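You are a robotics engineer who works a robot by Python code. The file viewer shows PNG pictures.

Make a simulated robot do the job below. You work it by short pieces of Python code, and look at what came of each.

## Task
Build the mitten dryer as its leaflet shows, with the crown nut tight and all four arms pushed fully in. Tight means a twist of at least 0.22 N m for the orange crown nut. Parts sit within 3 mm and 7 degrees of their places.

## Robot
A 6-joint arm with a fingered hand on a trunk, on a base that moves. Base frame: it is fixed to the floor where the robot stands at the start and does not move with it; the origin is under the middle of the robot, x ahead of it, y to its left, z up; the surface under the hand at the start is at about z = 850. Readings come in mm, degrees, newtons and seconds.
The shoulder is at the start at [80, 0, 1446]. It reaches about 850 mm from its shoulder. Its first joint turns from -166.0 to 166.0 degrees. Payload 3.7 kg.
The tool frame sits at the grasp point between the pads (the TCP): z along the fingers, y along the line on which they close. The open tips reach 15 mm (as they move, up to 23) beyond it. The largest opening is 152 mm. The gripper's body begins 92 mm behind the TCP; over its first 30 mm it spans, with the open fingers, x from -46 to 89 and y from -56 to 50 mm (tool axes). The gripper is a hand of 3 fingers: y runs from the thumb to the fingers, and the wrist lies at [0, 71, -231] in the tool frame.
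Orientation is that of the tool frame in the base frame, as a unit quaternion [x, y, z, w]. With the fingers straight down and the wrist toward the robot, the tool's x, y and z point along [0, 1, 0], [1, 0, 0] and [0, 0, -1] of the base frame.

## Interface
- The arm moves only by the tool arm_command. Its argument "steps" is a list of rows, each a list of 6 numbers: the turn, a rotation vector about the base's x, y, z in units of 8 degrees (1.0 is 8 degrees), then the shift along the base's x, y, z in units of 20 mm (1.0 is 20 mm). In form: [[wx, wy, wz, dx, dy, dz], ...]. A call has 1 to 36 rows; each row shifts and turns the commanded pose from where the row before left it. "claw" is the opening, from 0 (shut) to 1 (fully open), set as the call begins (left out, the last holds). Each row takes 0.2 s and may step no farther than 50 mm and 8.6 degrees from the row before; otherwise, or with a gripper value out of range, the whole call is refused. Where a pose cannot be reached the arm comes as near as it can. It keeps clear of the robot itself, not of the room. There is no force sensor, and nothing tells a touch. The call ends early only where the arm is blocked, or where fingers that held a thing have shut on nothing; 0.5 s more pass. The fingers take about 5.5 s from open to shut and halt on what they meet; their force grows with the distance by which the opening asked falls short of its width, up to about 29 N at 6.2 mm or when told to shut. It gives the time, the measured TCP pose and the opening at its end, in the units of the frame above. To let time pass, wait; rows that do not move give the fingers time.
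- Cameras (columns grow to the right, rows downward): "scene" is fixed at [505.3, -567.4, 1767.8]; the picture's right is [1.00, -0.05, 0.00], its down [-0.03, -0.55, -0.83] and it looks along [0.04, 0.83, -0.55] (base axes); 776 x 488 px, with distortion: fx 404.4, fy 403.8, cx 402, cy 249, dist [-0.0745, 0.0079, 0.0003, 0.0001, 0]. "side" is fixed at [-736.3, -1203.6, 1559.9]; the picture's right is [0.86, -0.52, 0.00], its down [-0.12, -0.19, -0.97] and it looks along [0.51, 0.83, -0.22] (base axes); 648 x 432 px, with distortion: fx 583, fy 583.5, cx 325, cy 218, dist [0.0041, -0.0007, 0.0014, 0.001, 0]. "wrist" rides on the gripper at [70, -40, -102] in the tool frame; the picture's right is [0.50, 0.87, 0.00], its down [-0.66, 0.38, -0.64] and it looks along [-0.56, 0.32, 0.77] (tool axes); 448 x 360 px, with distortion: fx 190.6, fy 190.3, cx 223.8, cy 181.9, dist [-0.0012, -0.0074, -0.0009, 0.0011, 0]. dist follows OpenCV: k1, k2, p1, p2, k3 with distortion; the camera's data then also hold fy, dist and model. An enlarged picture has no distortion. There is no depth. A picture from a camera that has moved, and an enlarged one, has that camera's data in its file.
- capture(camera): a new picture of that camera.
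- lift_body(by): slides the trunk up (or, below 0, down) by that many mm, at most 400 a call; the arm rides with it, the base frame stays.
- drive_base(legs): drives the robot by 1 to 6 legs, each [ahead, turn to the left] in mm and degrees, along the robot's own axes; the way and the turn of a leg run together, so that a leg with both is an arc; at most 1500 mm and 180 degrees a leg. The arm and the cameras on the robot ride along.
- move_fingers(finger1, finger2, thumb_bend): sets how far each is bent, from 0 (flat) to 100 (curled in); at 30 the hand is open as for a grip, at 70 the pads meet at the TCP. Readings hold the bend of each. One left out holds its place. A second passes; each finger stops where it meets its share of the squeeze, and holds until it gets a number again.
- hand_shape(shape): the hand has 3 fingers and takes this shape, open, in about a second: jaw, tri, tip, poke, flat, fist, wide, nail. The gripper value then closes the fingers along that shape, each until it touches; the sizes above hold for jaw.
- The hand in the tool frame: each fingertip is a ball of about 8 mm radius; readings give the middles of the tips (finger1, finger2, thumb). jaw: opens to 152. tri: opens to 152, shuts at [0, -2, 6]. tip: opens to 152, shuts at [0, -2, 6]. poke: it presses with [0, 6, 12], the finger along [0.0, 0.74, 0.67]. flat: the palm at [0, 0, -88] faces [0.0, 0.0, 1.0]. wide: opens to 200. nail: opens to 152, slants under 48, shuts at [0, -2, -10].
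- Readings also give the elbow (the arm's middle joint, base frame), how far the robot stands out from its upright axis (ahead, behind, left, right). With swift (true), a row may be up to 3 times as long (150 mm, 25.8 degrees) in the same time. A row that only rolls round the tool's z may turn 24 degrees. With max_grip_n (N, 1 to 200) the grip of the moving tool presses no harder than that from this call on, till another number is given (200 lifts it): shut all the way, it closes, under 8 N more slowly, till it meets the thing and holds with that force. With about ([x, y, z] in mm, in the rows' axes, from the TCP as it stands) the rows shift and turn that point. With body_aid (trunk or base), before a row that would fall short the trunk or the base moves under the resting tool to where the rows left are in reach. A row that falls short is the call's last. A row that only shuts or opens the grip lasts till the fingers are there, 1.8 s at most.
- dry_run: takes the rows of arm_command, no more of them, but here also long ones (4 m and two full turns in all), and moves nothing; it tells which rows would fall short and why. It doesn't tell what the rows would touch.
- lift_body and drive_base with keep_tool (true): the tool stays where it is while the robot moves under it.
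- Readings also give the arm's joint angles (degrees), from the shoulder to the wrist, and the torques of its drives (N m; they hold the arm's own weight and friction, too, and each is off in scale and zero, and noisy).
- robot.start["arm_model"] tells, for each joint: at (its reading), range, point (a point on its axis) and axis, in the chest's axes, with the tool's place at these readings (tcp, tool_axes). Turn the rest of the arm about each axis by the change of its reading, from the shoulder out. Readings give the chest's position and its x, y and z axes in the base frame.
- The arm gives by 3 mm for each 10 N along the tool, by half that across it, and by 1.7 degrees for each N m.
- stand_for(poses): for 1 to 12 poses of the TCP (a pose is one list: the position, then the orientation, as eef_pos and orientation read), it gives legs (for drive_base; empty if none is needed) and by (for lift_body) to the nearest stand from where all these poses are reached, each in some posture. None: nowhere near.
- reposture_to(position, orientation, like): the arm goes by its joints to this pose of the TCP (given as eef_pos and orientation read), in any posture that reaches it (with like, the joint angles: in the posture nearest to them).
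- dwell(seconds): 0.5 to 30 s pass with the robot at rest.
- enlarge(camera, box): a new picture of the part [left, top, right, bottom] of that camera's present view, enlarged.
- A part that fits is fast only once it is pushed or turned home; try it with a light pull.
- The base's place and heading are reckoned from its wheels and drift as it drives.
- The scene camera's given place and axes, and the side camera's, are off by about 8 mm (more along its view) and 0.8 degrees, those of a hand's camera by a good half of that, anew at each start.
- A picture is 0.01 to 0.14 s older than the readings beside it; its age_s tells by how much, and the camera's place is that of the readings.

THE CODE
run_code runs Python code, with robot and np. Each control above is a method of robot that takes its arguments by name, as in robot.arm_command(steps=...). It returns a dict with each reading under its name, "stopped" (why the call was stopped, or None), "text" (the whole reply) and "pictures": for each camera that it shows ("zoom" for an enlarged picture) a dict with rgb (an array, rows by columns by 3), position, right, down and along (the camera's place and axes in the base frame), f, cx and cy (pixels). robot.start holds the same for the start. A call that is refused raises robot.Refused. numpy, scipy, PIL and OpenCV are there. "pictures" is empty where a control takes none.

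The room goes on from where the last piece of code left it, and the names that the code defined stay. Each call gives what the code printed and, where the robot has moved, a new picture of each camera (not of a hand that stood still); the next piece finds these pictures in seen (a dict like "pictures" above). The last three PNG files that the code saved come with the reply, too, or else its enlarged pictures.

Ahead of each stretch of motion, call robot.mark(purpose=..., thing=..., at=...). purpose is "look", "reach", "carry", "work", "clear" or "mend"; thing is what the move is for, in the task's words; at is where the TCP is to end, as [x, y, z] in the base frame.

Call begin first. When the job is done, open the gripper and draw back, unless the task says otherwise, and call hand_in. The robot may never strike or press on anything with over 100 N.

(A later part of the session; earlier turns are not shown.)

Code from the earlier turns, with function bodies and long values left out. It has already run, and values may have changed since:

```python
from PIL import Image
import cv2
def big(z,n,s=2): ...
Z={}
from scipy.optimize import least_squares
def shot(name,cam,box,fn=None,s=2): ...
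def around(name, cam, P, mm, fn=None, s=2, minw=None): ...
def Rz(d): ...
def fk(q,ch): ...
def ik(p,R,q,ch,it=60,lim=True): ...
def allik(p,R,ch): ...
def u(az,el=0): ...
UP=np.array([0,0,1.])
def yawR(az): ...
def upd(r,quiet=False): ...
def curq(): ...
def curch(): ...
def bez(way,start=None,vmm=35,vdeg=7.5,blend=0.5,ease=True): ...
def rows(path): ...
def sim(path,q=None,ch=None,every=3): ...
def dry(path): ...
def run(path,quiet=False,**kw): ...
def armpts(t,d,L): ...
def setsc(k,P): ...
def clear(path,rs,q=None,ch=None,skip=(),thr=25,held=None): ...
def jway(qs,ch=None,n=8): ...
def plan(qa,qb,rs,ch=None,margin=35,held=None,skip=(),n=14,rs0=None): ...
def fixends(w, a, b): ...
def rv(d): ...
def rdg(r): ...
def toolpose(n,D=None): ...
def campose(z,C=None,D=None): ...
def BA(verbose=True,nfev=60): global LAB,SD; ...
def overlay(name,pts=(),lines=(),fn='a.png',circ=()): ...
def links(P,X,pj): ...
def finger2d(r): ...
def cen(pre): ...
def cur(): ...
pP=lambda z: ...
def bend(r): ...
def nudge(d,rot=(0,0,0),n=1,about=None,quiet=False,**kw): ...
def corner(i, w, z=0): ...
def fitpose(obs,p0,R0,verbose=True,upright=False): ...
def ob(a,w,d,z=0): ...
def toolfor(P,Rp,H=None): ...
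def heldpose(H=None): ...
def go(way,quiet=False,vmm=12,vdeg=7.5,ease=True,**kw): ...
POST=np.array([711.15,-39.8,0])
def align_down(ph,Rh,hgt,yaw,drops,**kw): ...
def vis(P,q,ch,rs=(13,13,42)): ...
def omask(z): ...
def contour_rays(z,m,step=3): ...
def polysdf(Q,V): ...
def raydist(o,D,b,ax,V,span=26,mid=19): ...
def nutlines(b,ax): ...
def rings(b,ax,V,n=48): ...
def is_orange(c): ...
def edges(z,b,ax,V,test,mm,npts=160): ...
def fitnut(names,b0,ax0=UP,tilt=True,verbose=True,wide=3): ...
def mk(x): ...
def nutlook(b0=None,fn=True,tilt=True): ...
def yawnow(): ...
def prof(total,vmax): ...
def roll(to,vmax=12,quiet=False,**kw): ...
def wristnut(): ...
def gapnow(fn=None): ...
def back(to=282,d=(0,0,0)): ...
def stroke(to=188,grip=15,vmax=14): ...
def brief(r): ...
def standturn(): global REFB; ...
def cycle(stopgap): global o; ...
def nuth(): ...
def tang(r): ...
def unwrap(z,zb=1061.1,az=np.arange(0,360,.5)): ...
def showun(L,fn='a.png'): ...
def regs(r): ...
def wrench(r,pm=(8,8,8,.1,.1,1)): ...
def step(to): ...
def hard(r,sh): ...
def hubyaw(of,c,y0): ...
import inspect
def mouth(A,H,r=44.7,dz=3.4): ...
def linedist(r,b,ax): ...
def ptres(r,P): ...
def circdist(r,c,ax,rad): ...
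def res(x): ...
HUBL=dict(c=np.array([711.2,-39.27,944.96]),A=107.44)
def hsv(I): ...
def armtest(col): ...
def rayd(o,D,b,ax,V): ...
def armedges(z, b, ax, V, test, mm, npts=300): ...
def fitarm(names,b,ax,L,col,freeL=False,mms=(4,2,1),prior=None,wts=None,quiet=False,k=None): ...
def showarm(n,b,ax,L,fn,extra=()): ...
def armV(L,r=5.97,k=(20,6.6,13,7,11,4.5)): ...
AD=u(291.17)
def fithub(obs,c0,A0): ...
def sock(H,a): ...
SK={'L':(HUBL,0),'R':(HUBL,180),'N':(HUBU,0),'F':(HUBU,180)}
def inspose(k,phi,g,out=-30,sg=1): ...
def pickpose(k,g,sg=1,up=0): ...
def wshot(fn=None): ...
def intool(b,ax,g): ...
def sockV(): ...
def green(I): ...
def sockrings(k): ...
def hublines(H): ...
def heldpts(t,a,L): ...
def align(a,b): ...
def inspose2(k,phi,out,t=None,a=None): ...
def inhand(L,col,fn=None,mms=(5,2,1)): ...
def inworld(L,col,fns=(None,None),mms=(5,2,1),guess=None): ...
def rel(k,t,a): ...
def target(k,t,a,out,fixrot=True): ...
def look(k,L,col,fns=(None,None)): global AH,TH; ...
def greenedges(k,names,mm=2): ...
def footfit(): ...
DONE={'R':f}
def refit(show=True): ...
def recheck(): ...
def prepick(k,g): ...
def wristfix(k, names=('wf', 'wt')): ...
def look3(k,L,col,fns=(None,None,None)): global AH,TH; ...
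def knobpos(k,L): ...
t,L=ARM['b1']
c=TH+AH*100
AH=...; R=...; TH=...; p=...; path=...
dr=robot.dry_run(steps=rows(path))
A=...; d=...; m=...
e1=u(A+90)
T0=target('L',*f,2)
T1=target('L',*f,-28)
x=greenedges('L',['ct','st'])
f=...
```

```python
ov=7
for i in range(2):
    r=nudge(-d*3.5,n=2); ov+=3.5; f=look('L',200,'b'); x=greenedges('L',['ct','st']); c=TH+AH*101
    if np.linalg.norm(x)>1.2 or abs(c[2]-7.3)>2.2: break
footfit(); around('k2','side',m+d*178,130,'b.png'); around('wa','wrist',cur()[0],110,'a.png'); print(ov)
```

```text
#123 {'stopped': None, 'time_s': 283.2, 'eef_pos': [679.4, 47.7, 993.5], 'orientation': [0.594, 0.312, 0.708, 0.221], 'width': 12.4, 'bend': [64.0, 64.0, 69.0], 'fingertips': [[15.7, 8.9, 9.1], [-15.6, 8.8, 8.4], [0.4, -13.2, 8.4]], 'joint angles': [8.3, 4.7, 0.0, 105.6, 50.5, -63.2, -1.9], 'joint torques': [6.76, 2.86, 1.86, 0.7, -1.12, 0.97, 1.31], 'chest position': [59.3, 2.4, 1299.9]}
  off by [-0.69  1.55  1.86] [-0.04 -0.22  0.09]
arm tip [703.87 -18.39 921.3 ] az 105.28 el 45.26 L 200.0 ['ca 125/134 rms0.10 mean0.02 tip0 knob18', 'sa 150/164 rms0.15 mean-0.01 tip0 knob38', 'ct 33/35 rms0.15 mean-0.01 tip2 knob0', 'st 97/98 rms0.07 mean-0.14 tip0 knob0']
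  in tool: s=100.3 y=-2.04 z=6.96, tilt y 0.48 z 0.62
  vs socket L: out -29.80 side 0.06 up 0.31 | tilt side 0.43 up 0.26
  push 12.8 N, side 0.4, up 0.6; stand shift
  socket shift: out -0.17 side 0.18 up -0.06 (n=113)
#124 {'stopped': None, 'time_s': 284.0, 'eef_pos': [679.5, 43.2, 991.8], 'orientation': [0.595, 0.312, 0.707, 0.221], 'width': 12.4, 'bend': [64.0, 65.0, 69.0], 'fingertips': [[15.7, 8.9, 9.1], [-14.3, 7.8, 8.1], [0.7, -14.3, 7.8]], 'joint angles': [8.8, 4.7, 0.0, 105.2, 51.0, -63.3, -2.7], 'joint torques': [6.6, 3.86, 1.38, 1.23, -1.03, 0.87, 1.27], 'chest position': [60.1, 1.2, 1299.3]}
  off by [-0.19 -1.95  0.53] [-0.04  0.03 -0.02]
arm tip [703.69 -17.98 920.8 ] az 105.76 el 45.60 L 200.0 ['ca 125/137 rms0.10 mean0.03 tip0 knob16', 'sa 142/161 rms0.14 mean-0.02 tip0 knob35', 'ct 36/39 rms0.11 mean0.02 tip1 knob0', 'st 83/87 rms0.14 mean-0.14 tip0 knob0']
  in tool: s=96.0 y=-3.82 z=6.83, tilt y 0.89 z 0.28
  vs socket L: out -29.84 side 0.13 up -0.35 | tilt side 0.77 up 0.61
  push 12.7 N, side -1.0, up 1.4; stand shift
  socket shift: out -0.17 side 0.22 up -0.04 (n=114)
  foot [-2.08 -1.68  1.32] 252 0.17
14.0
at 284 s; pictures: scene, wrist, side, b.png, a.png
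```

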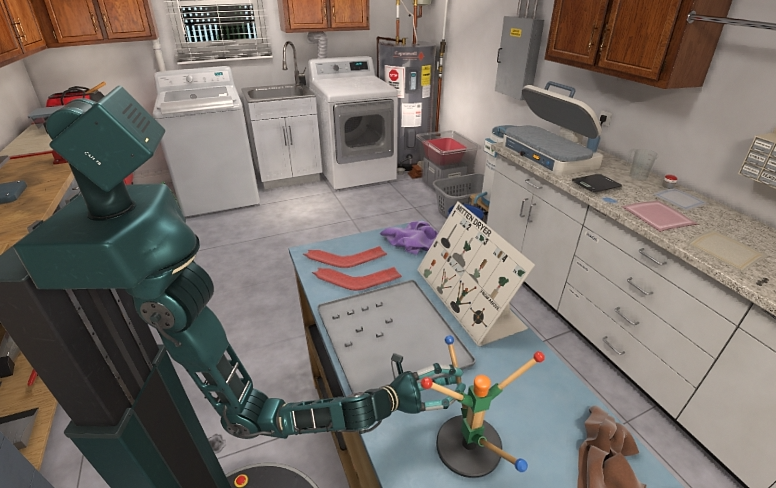

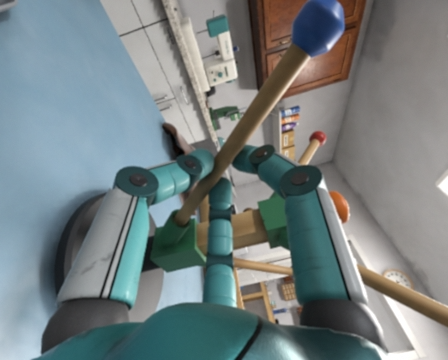

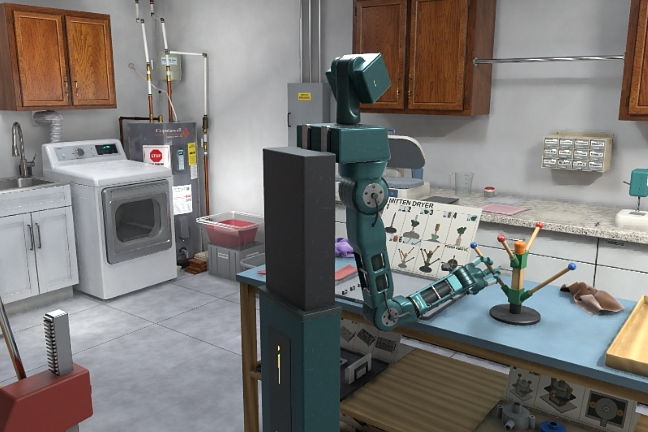

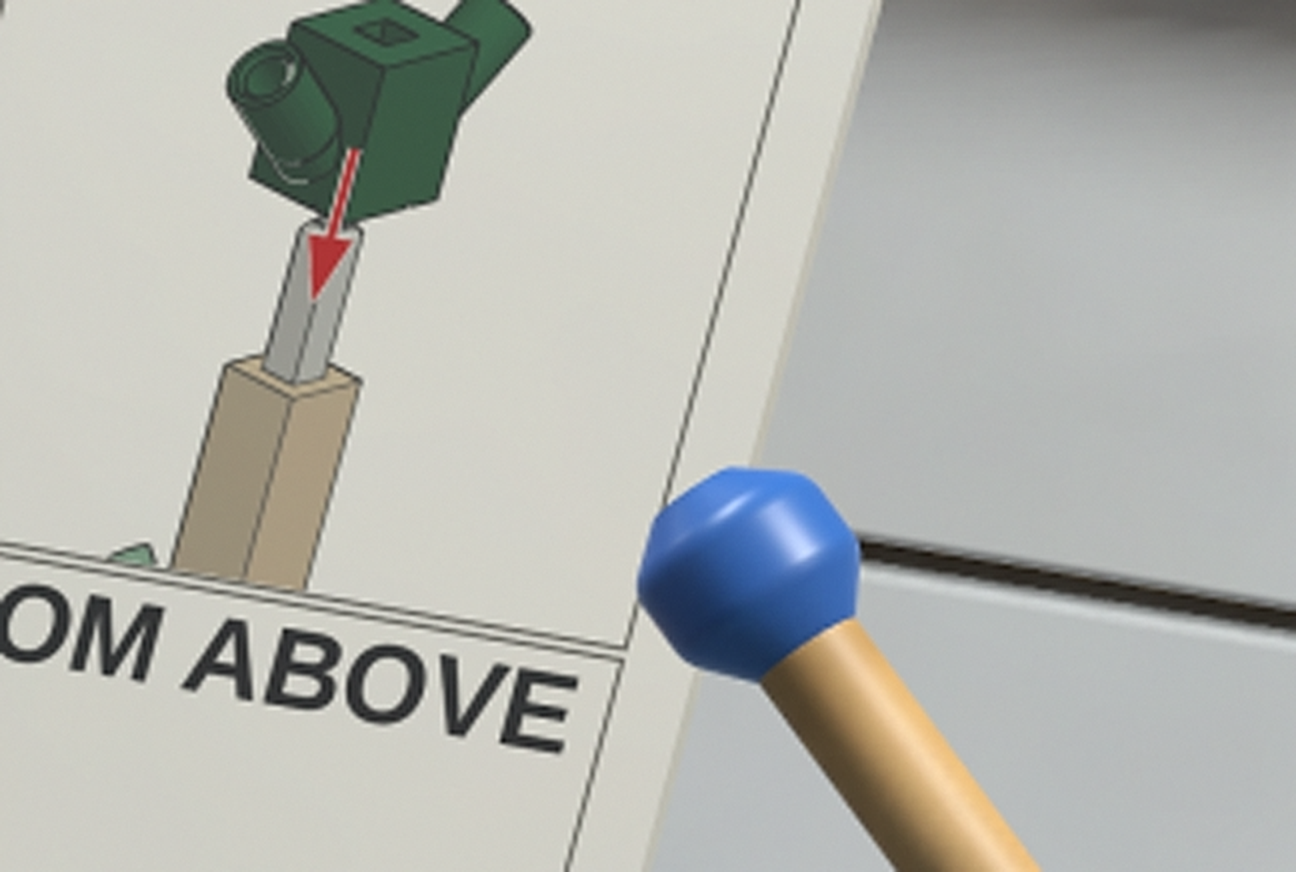

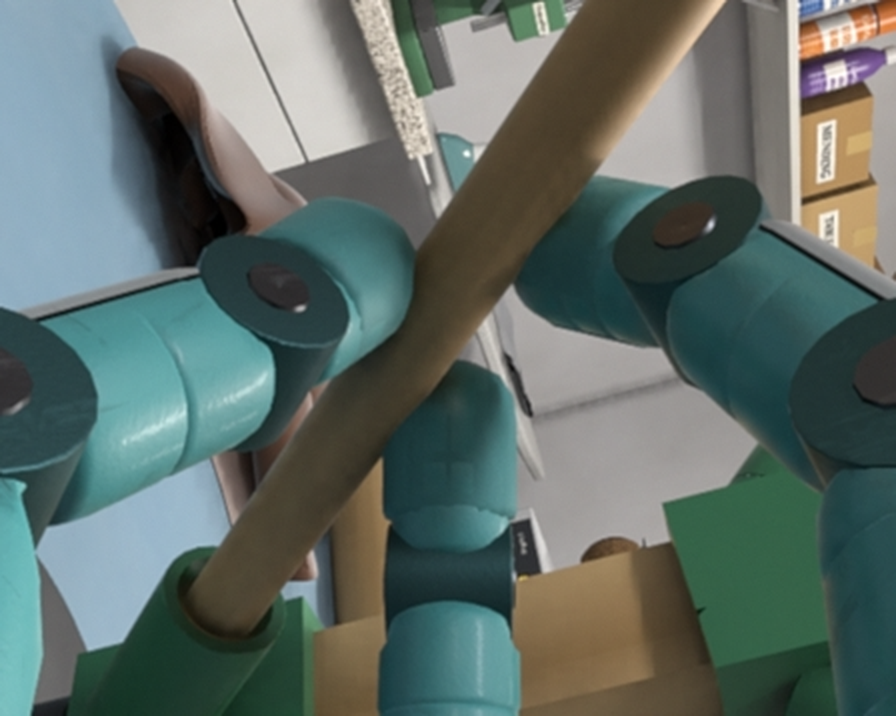

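```python
robot.mark(purpose='work',thing='long blue arm (second): light pull to check the fit',at=(cur()[0]+d*2).tolist())
r=nudge(d*11.8,n=4); f=look('L',200,'b',(None,'a.png')); out=(f[0]-m)@d; print(out)
```

```text
#125 {'stopped': None, 'time_s': 285.2, 'eef_pos': [676.9, 46.5, 993.2], 'orientation': [0.6, 0.31, 0.703, 0.223], 'width': 12.2, 'bend': [64.0, 64.0, 69.0], 'fingertips': [[16.0, 8.8, 8.4], [-15.4, 8.5, 9.0], [0.7, -14.3, 7.8]], 'joint angles': [7.8, 4.4, 0.0, 106.7, 49.3, -63.4, -0.1], 'joint torques': [1.56, 6.78, 1.64, 4.72, 0.7, 0.82, 0.08], 'chest position': [60.7, 0.3, 1299.7]}
  off by [ 0.29 -4.99 -6.08] [ 0.05  0.6  -0.56]
arm tip [703.58 -16.21 922.91] az 106.09 el 45.37 L 200.0 ['ca 129/144 rms0.09 mean0.02 tip0 knob20', 'sa 154/169 rms0.16 mean-0.04 tip0 knob36', 'ct 33/35 rms0.08 mean-0.00 tip0 knob0', 'st 95/98 rms0.13 mean-0.13 tip0 knob0']
  in tool: s=97.2 y=-3.21 z=7.82, tilt y 0.60 z -0.79
  vs socket L: out -27.12 side -0.21 up -0.09 | tilt side 1.00 up 0.38
  push 0.5 N, side -1.8, up 0.0; stand shift
-27.122274452836404
at 285 s; pictures: scene, wrist, side, a.png
```

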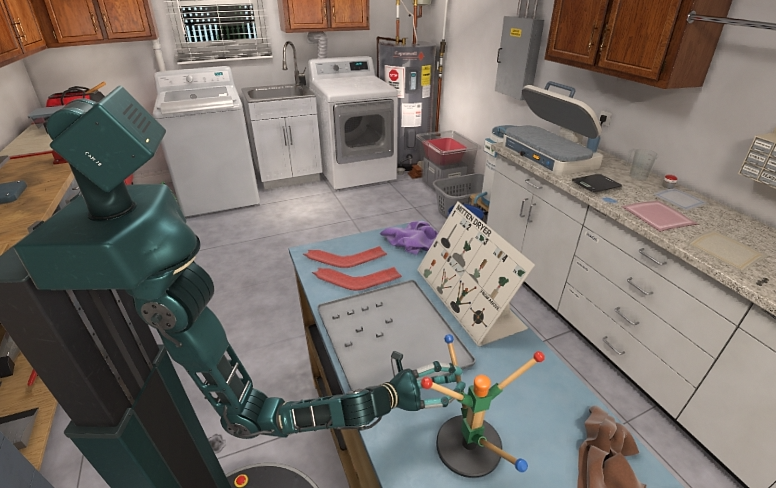

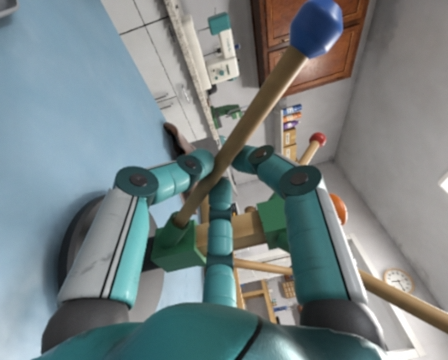

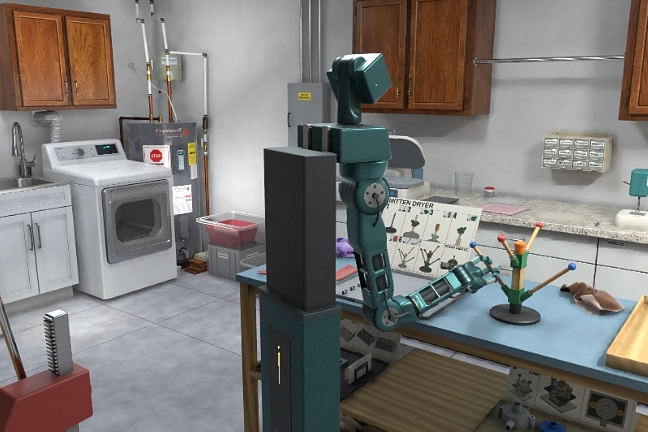

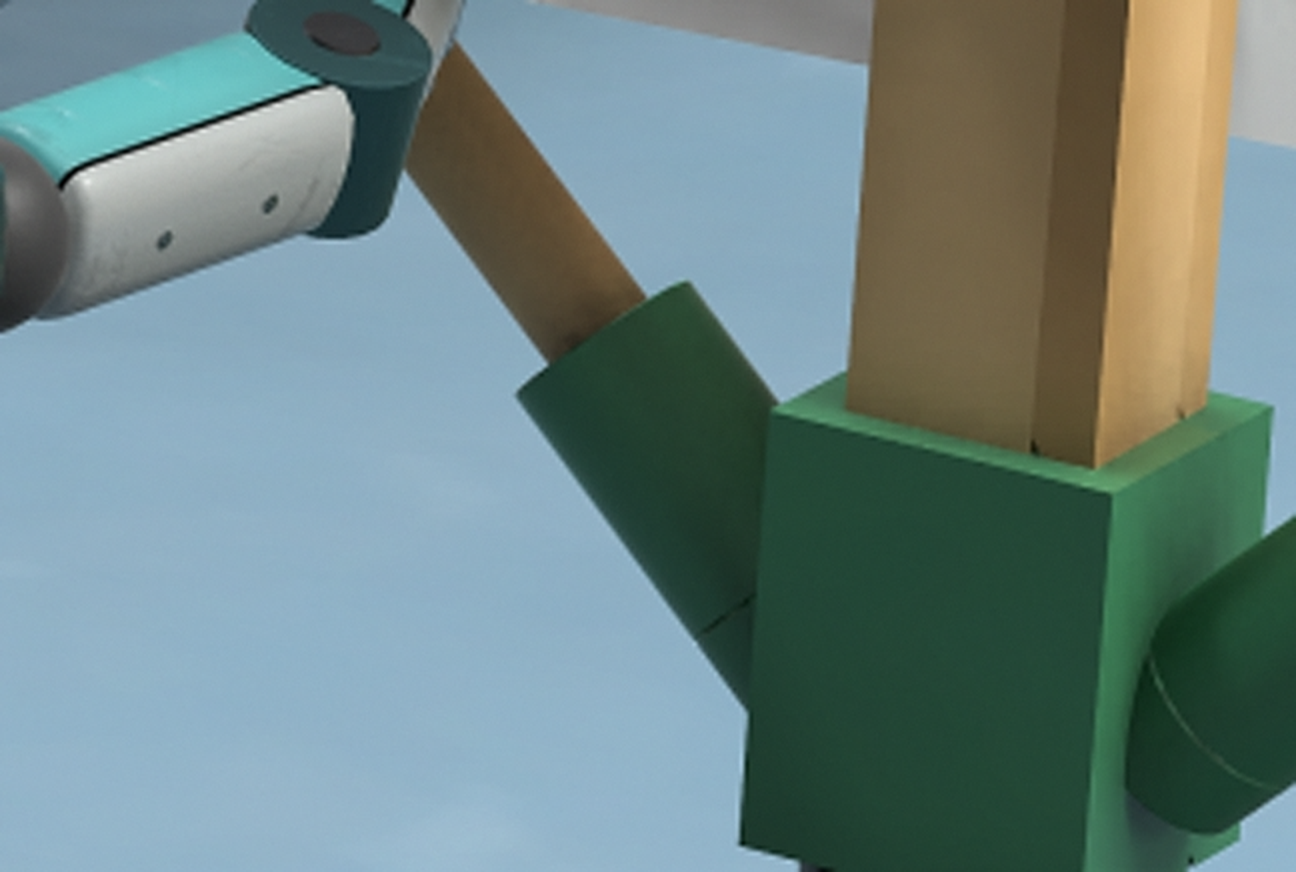

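```python
shot('lfa','scene',[432,287,528,347.4],'a.png',2)
shot('lfb','scene',[415,272,511,332.4],'b.png',2)
around('ft','scene',HUBL['c']*[1,1,0]+UP*860,270,'c.png');
```

```text
at 285 s; pictures: a.png, b.png, c.png
```

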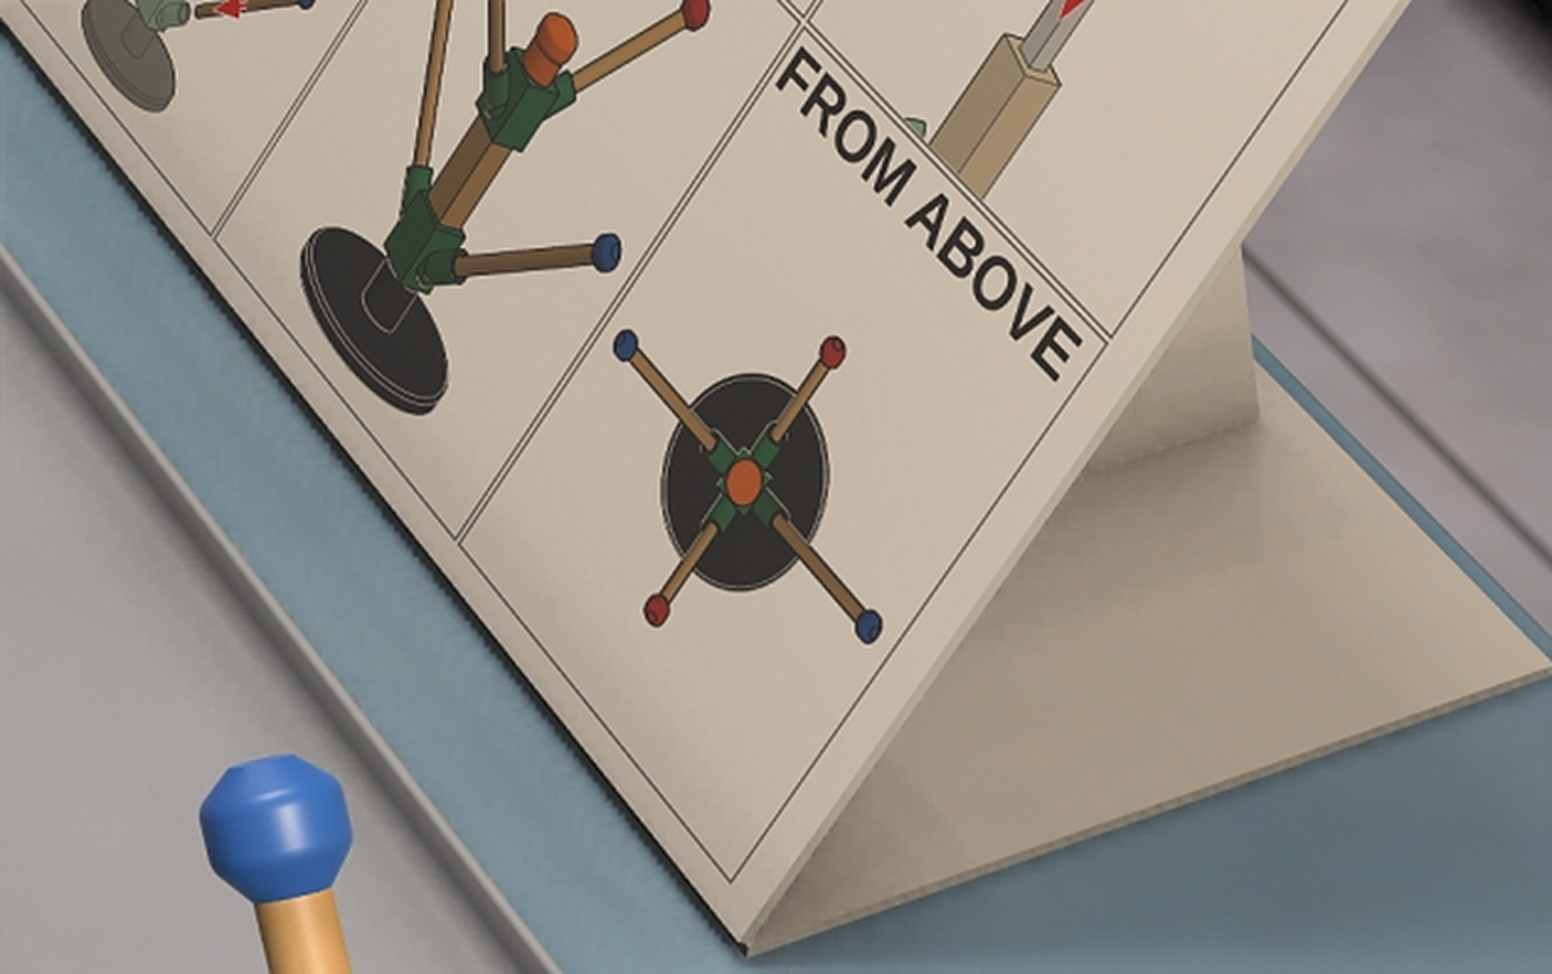

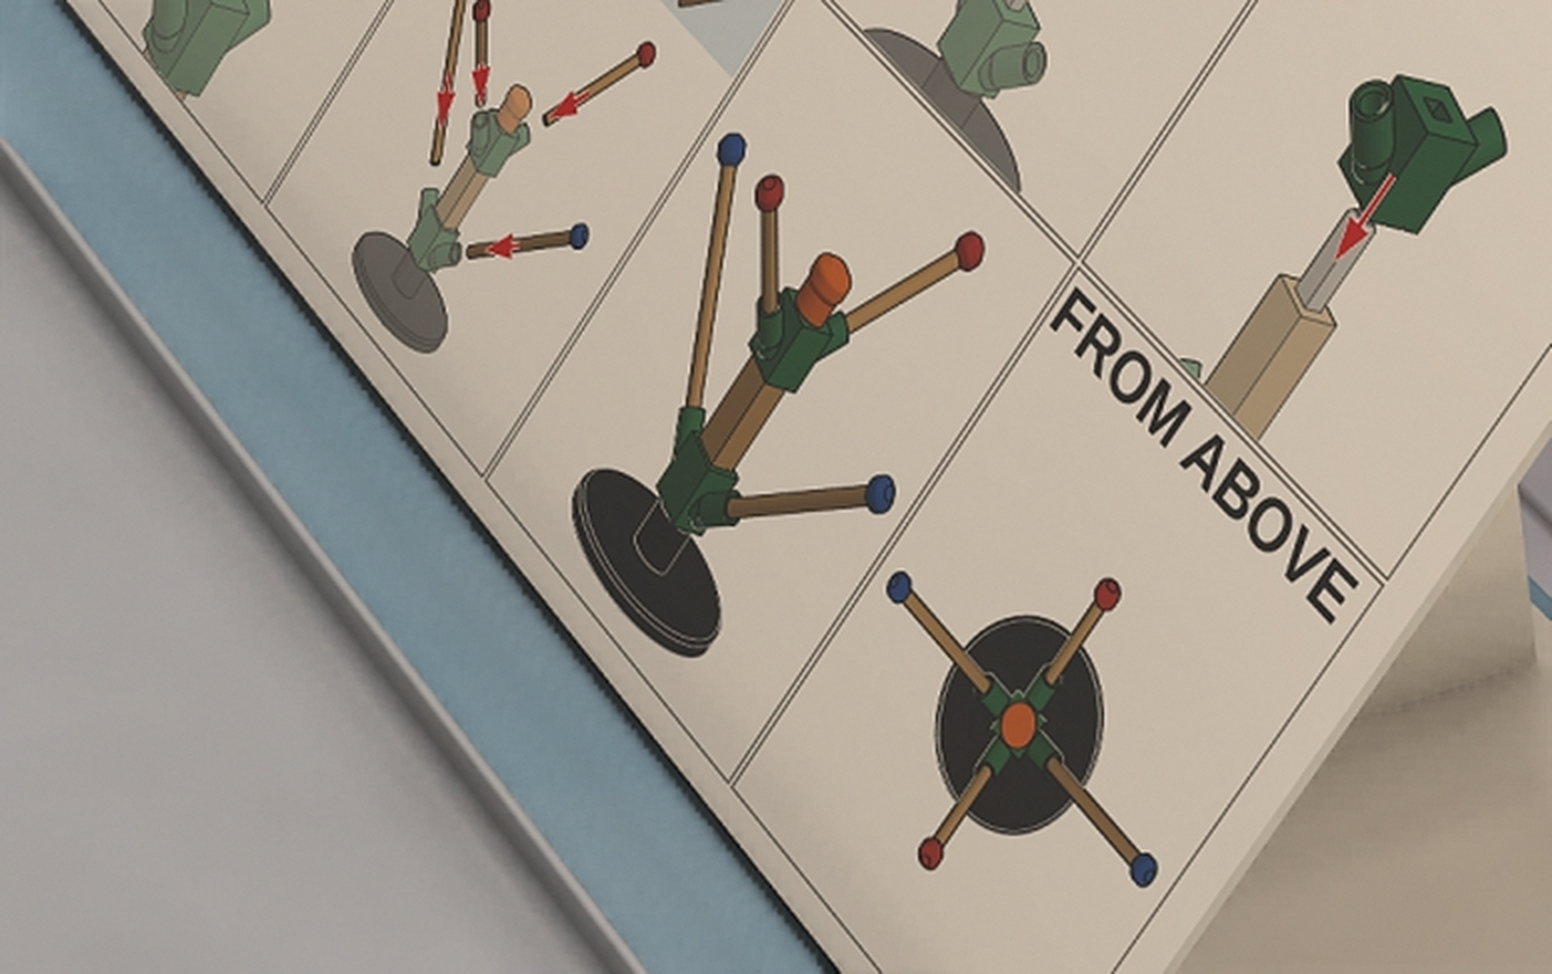

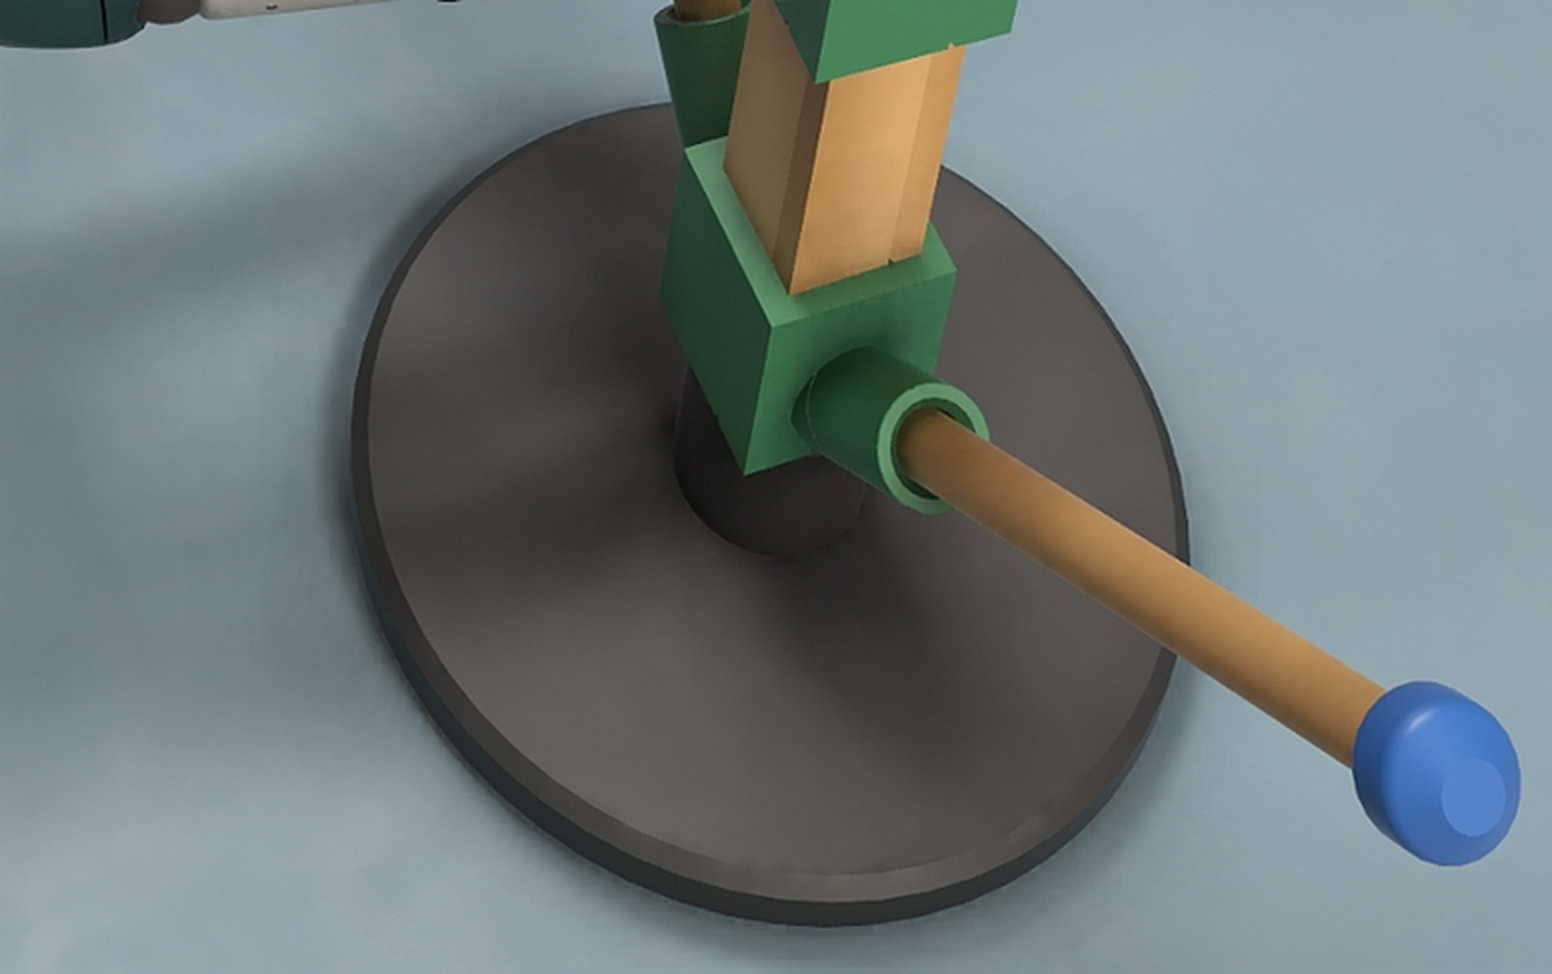

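```python
z=Z['lfa']; im=np.array(Image.fromarray(z['rgb']).resize((z['rgb'].shape[1]*2,z['rgb'].shape[0]*2),Image.LANCZOS))
Hm=cv2.getPerspectiveTransform(np.float32([(805,28),(1108,343),(731,882),(459,543)]),np.float32([(0,0),(900,0),(900,1200),(0,1200)]))
rc=cv2.warpPerspective(im,Hm,(900,1200),flags=cv2.INTER_CUBIC); Image.fromarray(rc).save('a.png')
from scipy import ndimage as ndi
h,s_,v=[k.reshape(rc.shape[:2]) for k in hsv(rc.reshape(-1,3).astype(float))]
def blobs(mk):
    mk=ndi.binary_fill_holes(ndi.binary_closing(ndi.binary_opening(mk,iterations=2),iterations=6)); l,n=ndi.label(mk); a=ndi.sum(mk,l,range(1,n+1)); i=np.argsort(-a)[:2]+1
    return np.array([ndi.center_of_mass(l==j)[::-1] for j in i]),np.sqrt(a[i-1]/np.pi)
B,rb=blobs((h>200)&(h<250)&(s_>.25)); Rd,rr=blobs(((h<11)|(h>345))&(s_>.45)); print(B,rb,Rd,rr)
bg=np.median(v[v>.6]); dk=ndi.binary_opening(ndi.binary_fill_holes(v<(bg+.2)/2),iterations=2)
c=max(cv2.findContours(dk.astype(np.uint8),cv2.RETR_EXTERNAL,cv2.CHAIN_APPROX_NONE)[0],key=cv2.contourArea)[:,0].astype(float); c0=B.mean(0)
an=np.degrees(np.arctan2(*(c-c0).T[::-1]))%90; c=c[(an>12)&(an<78)]
s=least_squares(lambda x:(np.hypot((c[:,0]-x[0])/x[2],(c[:,1]-x[1])/x[3])-1)*190,[*c0,190,190],loss='cauchy'); print(s.x,s.fun.std())
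# real foot radius
e=edges(Z['ft'],HUBL['c']*[1,1,0]+UP*852,UP,np.array([(0,0),(79,0),(79,9),(76,12),(0,12)],float),lambda I:(hsv(I)[2]<.42)&(hsv(I)[1]<.35),3,300); o,D=e
def res(x):
    b=np.r_[x[:2],852.]; t0=(858-o[2])/D[:,2]; P=o+D[:,None,:]*(t0[:,None]+np.linspace(-30,30,241))[...,None]-b
    return polysdf(np.stack([np.hypot(P[...,0],P[...,1]),P[...,2]],-1),np.array([(0,x[3]),(x[2],x[3]),(x[2],9),(x[2]-3,12),(0,12)])).min(1)
s2=least_squares(res,[710,-41,79,1],loss='cauchy',f_scale=.3); print('foot',s2.x,s2.fun.std())
for nm,sp,rp,Lk in(('blue',np.linalg.norm(B[0]-B[1])/2,s.x[2],190),('red',np.linalg.norm(Rd[0]-Rd[1])/2,s.x[3],135)):
    for lw in(0,1,2): rad=sp/(rp+.5-lw)*s2.x[2]; print(nm,'line',lw,'radial %.1f depth %.1f'%(rad,Lk-(rad-44.67)/.7071))
```

```text
[[831.37 680.87]
 [ 64.25 680.86]] [24.08 23.84] [[446.91 386.54]
 [448.36 973.97]] [25.59 25.57]
[446.21 679.76 190.21 193.02] 0.9032382531245295
foot [708.71 -41.47  78.96   0.76] 0.725431399098995
blue line 0 radial 158.8 depth 28.6
blue line 1 radial 159.6 depth 27.4
blue line 2 radial 160.5 depth 26.2
red line 0 radial 119.8 depth 28.7
red line 1 radial 120.5 depth 27.8
red line 2 radial 121.1 depth 26.9
at 285 s; pictures: a.png
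```

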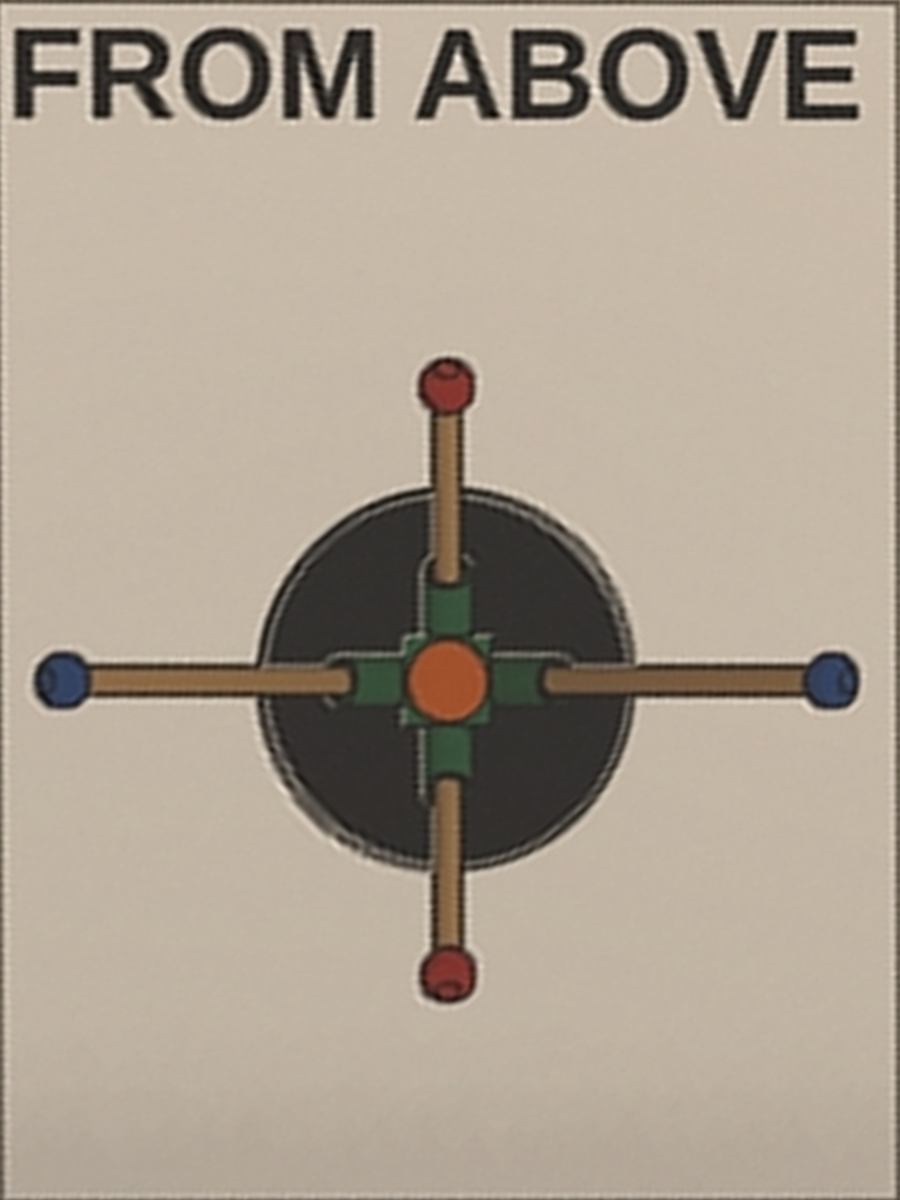

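```python
robot.mark(purpose='work',thing='long blue arm (second): press home again',at=(cur()[0]-d*3).tolist())
p,R=cur(); r=run([(p-d*k,R) for k in(0,3,6,9,9,6.5,4.5)])
robot.mark(purpose='clear',thing='long blue arm (second)',at=(p-R[:,2]*110+UP*40).tolist())
r=upd(robot.arm_command(steps=[[0]*6]*2,claw=0.3))
f=look('L',200,'b',(None,'a.png')); DONE['L']=f; setsc('inL',armpts(*f,200))
p,R=cur(); c=TH+AH*(-TH[0]/AH[0])
way=[(p+R@np.array([5,c[1]+7,-40]),R),(p-R[:,2]*120+d*70,R)]
path=bez(way,vmm=25); sim(path,every=2); clear(path,(31,31,31),thr=80); clear(path[3:],(60,60,60),thr=80); clear(path[-2:],(84,84,84),thr=120); dry(path)
```

```text
#126 {'stopped': None, 'time_s': 286.6, 'eef_pos': [679.1, 45.5, 992.3], 'orientation': [0.598, 0.312, 0.704, 0.222], 'width': 12.2, 'bend': [64.0, 64.0, 69.0], 'fingertips': [[16.0, 8.8, 8.4], [-15.4, 8.5, 9.0], [0.7, -14.3, 7.8]], 'joint angles': [8.2, 4.4, 0.0, 106.0, 49.8, -63.3, -1.0], 'joint torques': [2.2, 5.59, 1.8, 4.59, 0.36, 0.82, 0.33], 'chest position': [60.6, 0.4, 1299.6]}
  off by [0.4  1.65 1.  ] [-0.09 -0.06  0.19]
#127 {'stopped': None, 'time_s': 288.2, 'eef_pos': [679.1, 45.4, 991.8], 'orientation': [0.599, 0.31, 0.704, 0.222], 'width': 43.5, 'bend': [58.0, 58.0, 59.0], 'fingertips': [[26.8, 16.8, 7.7], [-27.4, 16.1, 7.0], [-0.4, -30.7, 6.8]], 'joint angles': [8.2, 4.4, 0.0, 106.0, 49.8, -63.3, -1.0], 'joint torques': [1.89, 6.3, 1.74, 5.28, 0.69, 0.81, 0.14], 'chest position': [60.8, 0.2, 1299.7]}
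arm tip [703.92 -18.21 921.62] az 105.43 el 43.05 L 200.0 ['ca 144/157 rms0.12 mean0.01 tip0 knob20', 'sa 167/181 rms0.13 mean-0.01 tip0 knob37', 'ct 33/36 rms0.16 mean-0.00 tip1 knob0', 'st 54/54 rms0.08 mean-0.13 tip0 knob0']
  in tool: s=96.6 y=-6.14 z=7.18, tilt y -1.78 z -0.52
  vs socket L: out -29.46 side -0.03 up 0.43 | tilt side 0.55 up -1.95
  push -0.1 N, side 1.1, up 0.3; stand shift
0 [678.  44. 991.] [  8.   4. 106.  50. -63.  -1.] e0.0 dq0 elb [202.  -9. 962.] wr [ 456.  -45. 1020.]
2 [653.  42. 992.] [  9.   0. 111.  50. -65.  -1.] e0.0 dq3 elb [178.  -6. 959.] wr [ 431.  -48. 1021.]
4 [ 610.   50. 1004.] [  9.  -6. 121.  49. -67.   2.] e0.0 dq5 elb [139.   1. 957.] wr [ 388.  -39. 1033.]
6 [ 571.   64. 1020.] [  7. -12. 130.  47. -67.   6.] e0.0 dq5 elb [103.   5. 959.] wr [ 349.  -26. 1049.]
8 [ 548.   72. 1030.] [  6. -16. 135.  45. -68.   8.] e0.0 dq2 elb [ 82.   6. 962.] wr [ 326.  -18. 1059.]
clear: {'post': (33.2, 'f2', 0), 'foot': (75.7, 'f2', 0), 'hub1': (24.6, 'f2', 0), 'spacer': (24.4, 'f2', 0), 'hub2': (36.2, 'f2', 0), 'nut': (79.3, 'f2', 0), 'inR': (76.4, 'f2', 0), 'inF': (73.6, 'f2', 0), 'inN': (59.8, 'f2', 0), 'inL': (6.9, 'f2', 0)}
clear: {'post': (52.8, 'f2', 0), 'hub1': (48.3, 'f2', 0), 'spacer': (42.8, 'f2', 0), 'hub2': (46.8, 'f2', 0), 'inN': (62.8, 'f2', 0), 'inL': (45.1, 'f1', 0)}
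clear: {'table': (105.1, 'th', 0), 'hub1': (118.7, 'f2', 0), 'spacer': (110.9, 'f2', 0), 'hub2': (92.4, 'f2', 0), 'inN': (94.7, 'f2', 0), 'inL': (109.7, 'f2', 0)}
dry: every row is in reach
fingertips at the last pose, as now bent (base frame): [[551.0, 80.0, 1061.0], [561.0, 43.0, 1023.0], [553.0, 95.0, 1009.0]]
at 288 s; pictures: scene, wrist, side, a.png
```

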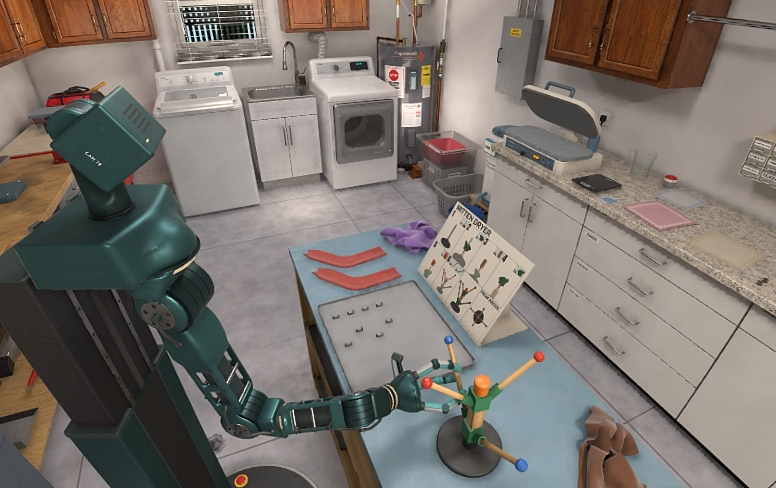

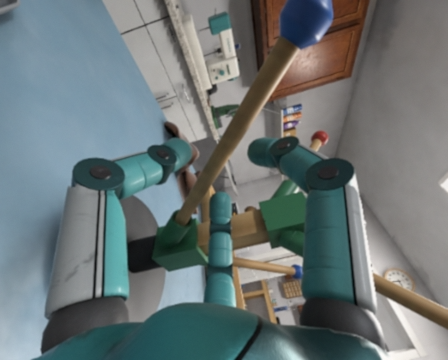

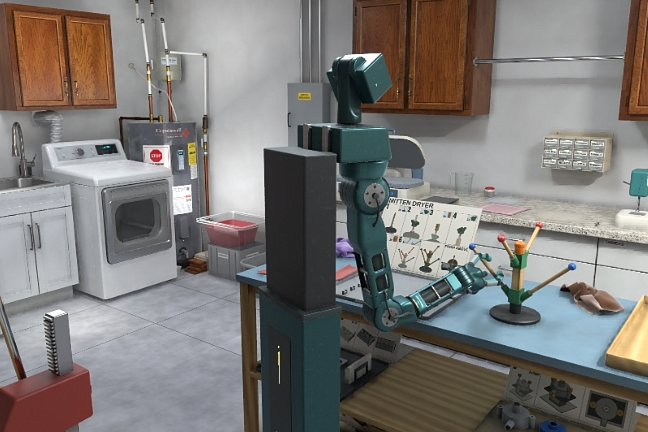

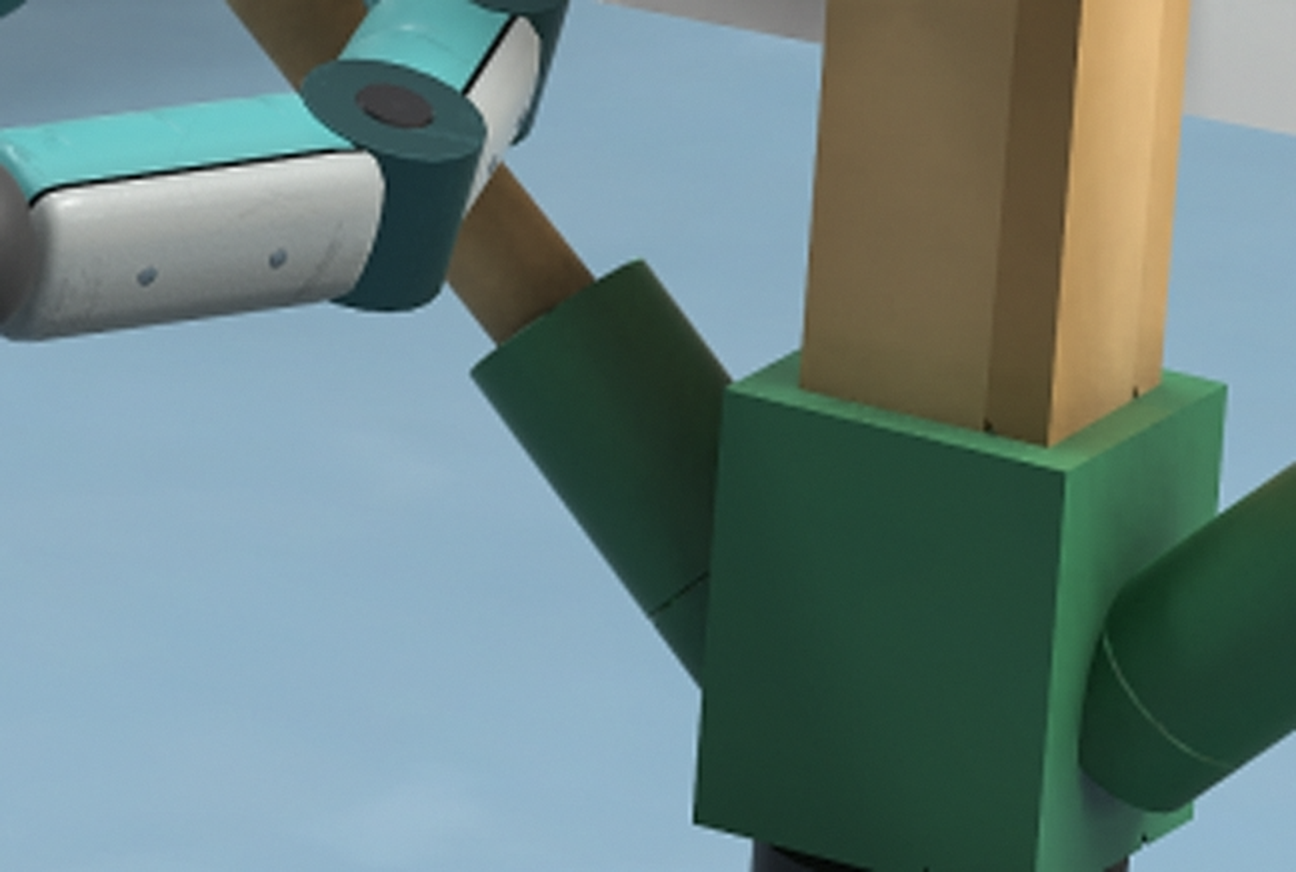

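```python
sh=np.array([140.,0,0]); Q=Rz(22); p1=p+R@np.array([5,c[1]+7,-50]); p2=p-R[:,2]*85+d*25
way=[(p1,R),(sh+Rz(4)@(p2-sh),Rz(4)@R),(sh+Q@(p2-sh)+UP*55,Q@R)]
path=bez(way,vmm=25); sim(path,every=3)
for i in range(0,len(path),2): rr_=min(84,31+3*i+4); print(i,end=' '); clear(path[i:i+2],(rr_,)*3,thr=60)
dr=robot.dry_run(steps=rows(path)); print(dr['text'][:100])
```

```text
0 [678.  44. 991.] [  8.   4. 106.  50. -63.  -1.] e0.0 dq0 elb [202.  -9. 962.] wr [ 456.  -45. 1020.]
3 [626.  46. 993.] [ 10.  -4. 116.  51. -66.  -1.] e0.0 dq4 elb [153.  -2. 957.] wr [ 405.  -47. 1022.]
6 [ 581.  100. 1011.] [  4.  -9. 125.  50. -69.   2.] e0.0 dq3 elb [121.   2. 957.] wr [ 372.  -16. 1040.]
9 [ 556.  165. 1037.] [ -5.  -8. 130.  48. -73.   7.] e0.0 dq3 elb [127.  -1. 957.] wr [ 367.   19. 1066.]
12 [ 540.  212. 1056.] [-11.  -6. 132.  47. -76.  11.] e0.0 dq1 elb [142.   0. 957.] wr [ 368.   46. 1085.]
0 clear: {'post': (30.5, 'f2', 0), 'hub1': (23.6, 'f2', 0), 'spacer': (21.5, 'f2', 0), 'hub2': (35.2, 'f2', 0), 'inN': (58.7, 'f2', 0), 'inL': (8.8, 'f2', 0)}
2 clear: {'post': (48.1, 'f2', 0), 'hub1': (37.0, 'f2', 0), 'spacer': (38.4, 'f2', 0), 'hub2': (44.4, 'f2', 0), 'inL': (25.8, 'f2', 0)}
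4 clear: {'inL': (54.8, 'f1', 0)}
6 clear: {}
8 clear: {}
10 clear: {}
12 clear: {}
every row is in reach
fingertips at the last pose, as now bent (base frame): [[540.0, 221.0, 1088.0]
at 288 s; pictures: scene, wrist, side
```

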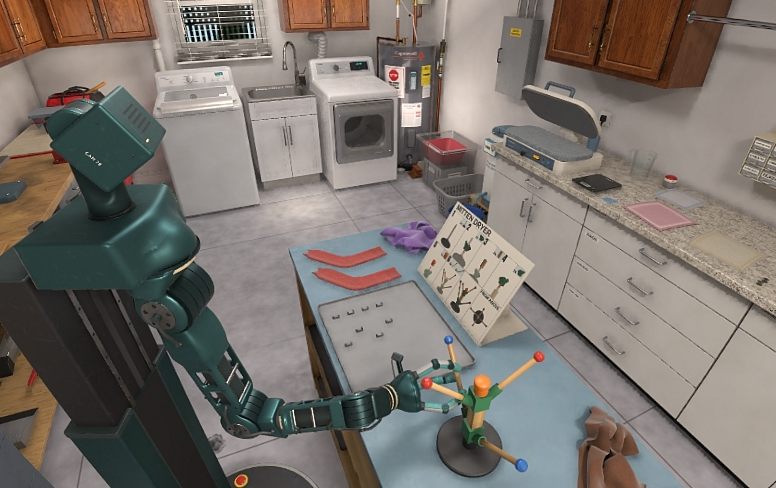

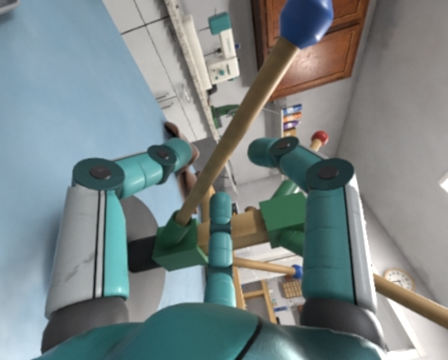

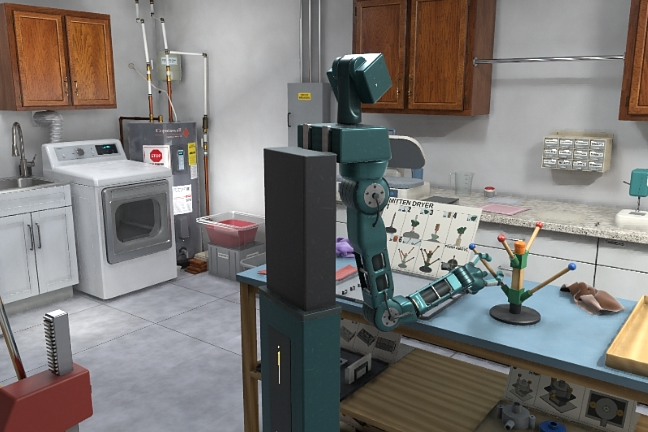

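```python
robot.mark(purpose='clear',thing='finished mitten dryer',at=path[-1][0].tolist())
r=run(path,claw=1.0)
refit(False); recheck(); footfit()
around('fa','side',POST+UP*1000,520,'a.png'); around('fb','scene',POST+UP*1020,560,'b.png'); around('fc','side',POST+UP*985,340,'c.png');
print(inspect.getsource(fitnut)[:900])
```

```text
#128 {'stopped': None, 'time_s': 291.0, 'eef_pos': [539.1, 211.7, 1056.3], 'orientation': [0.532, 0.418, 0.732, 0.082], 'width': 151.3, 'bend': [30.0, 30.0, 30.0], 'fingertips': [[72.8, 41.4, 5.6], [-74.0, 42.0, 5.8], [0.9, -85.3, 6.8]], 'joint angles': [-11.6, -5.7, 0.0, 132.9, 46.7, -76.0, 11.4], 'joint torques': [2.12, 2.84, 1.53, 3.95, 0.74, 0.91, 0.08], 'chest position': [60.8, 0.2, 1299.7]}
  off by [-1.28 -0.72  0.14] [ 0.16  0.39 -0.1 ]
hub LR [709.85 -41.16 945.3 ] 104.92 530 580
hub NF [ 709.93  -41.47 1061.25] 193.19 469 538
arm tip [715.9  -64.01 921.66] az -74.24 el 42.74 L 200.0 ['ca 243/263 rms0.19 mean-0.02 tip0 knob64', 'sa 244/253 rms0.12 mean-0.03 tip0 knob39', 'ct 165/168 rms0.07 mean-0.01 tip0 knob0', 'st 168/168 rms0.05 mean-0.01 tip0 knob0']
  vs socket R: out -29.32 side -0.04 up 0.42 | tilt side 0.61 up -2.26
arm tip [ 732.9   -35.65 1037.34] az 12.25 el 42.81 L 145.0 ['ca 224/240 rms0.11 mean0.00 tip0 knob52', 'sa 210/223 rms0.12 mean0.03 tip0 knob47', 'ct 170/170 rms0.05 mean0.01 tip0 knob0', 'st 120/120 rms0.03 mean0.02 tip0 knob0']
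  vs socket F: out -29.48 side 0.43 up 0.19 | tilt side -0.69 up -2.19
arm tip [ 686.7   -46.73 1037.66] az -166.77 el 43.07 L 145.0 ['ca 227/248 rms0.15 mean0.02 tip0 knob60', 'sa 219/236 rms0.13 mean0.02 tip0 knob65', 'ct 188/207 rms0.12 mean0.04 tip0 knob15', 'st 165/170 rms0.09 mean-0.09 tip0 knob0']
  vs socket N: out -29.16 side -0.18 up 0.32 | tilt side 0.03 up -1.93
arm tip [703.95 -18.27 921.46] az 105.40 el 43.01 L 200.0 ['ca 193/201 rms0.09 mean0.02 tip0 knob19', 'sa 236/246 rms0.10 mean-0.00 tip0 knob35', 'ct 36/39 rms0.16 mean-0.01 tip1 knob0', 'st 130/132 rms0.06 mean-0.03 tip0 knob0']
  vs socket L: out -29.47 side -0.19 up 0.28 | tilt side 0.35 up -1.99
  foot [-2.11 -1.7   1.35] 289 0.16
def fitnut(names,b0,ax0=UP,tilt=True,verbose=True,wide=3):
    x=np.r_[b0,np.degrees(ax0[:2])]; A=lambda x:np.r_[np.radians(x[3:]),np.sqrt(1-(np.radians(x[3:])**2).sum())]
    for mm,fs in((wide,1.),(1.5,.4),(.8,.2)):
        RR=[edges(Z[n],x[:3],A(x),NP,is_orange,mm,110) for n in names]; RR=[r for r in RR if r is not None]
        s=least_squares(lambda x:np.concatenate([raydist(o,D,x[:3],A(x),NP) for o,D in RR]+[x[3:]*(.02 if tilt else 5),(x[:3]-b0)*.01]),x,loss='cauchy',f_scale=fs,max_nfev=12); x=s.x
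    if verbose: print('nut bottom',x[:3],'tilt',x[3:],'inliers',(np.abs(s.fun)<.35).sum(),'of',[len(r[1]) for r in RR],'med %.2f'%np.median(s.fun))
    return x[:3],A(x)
at 291 s; pictures: scene, wrist, side, a.png, b.png, c.png
```

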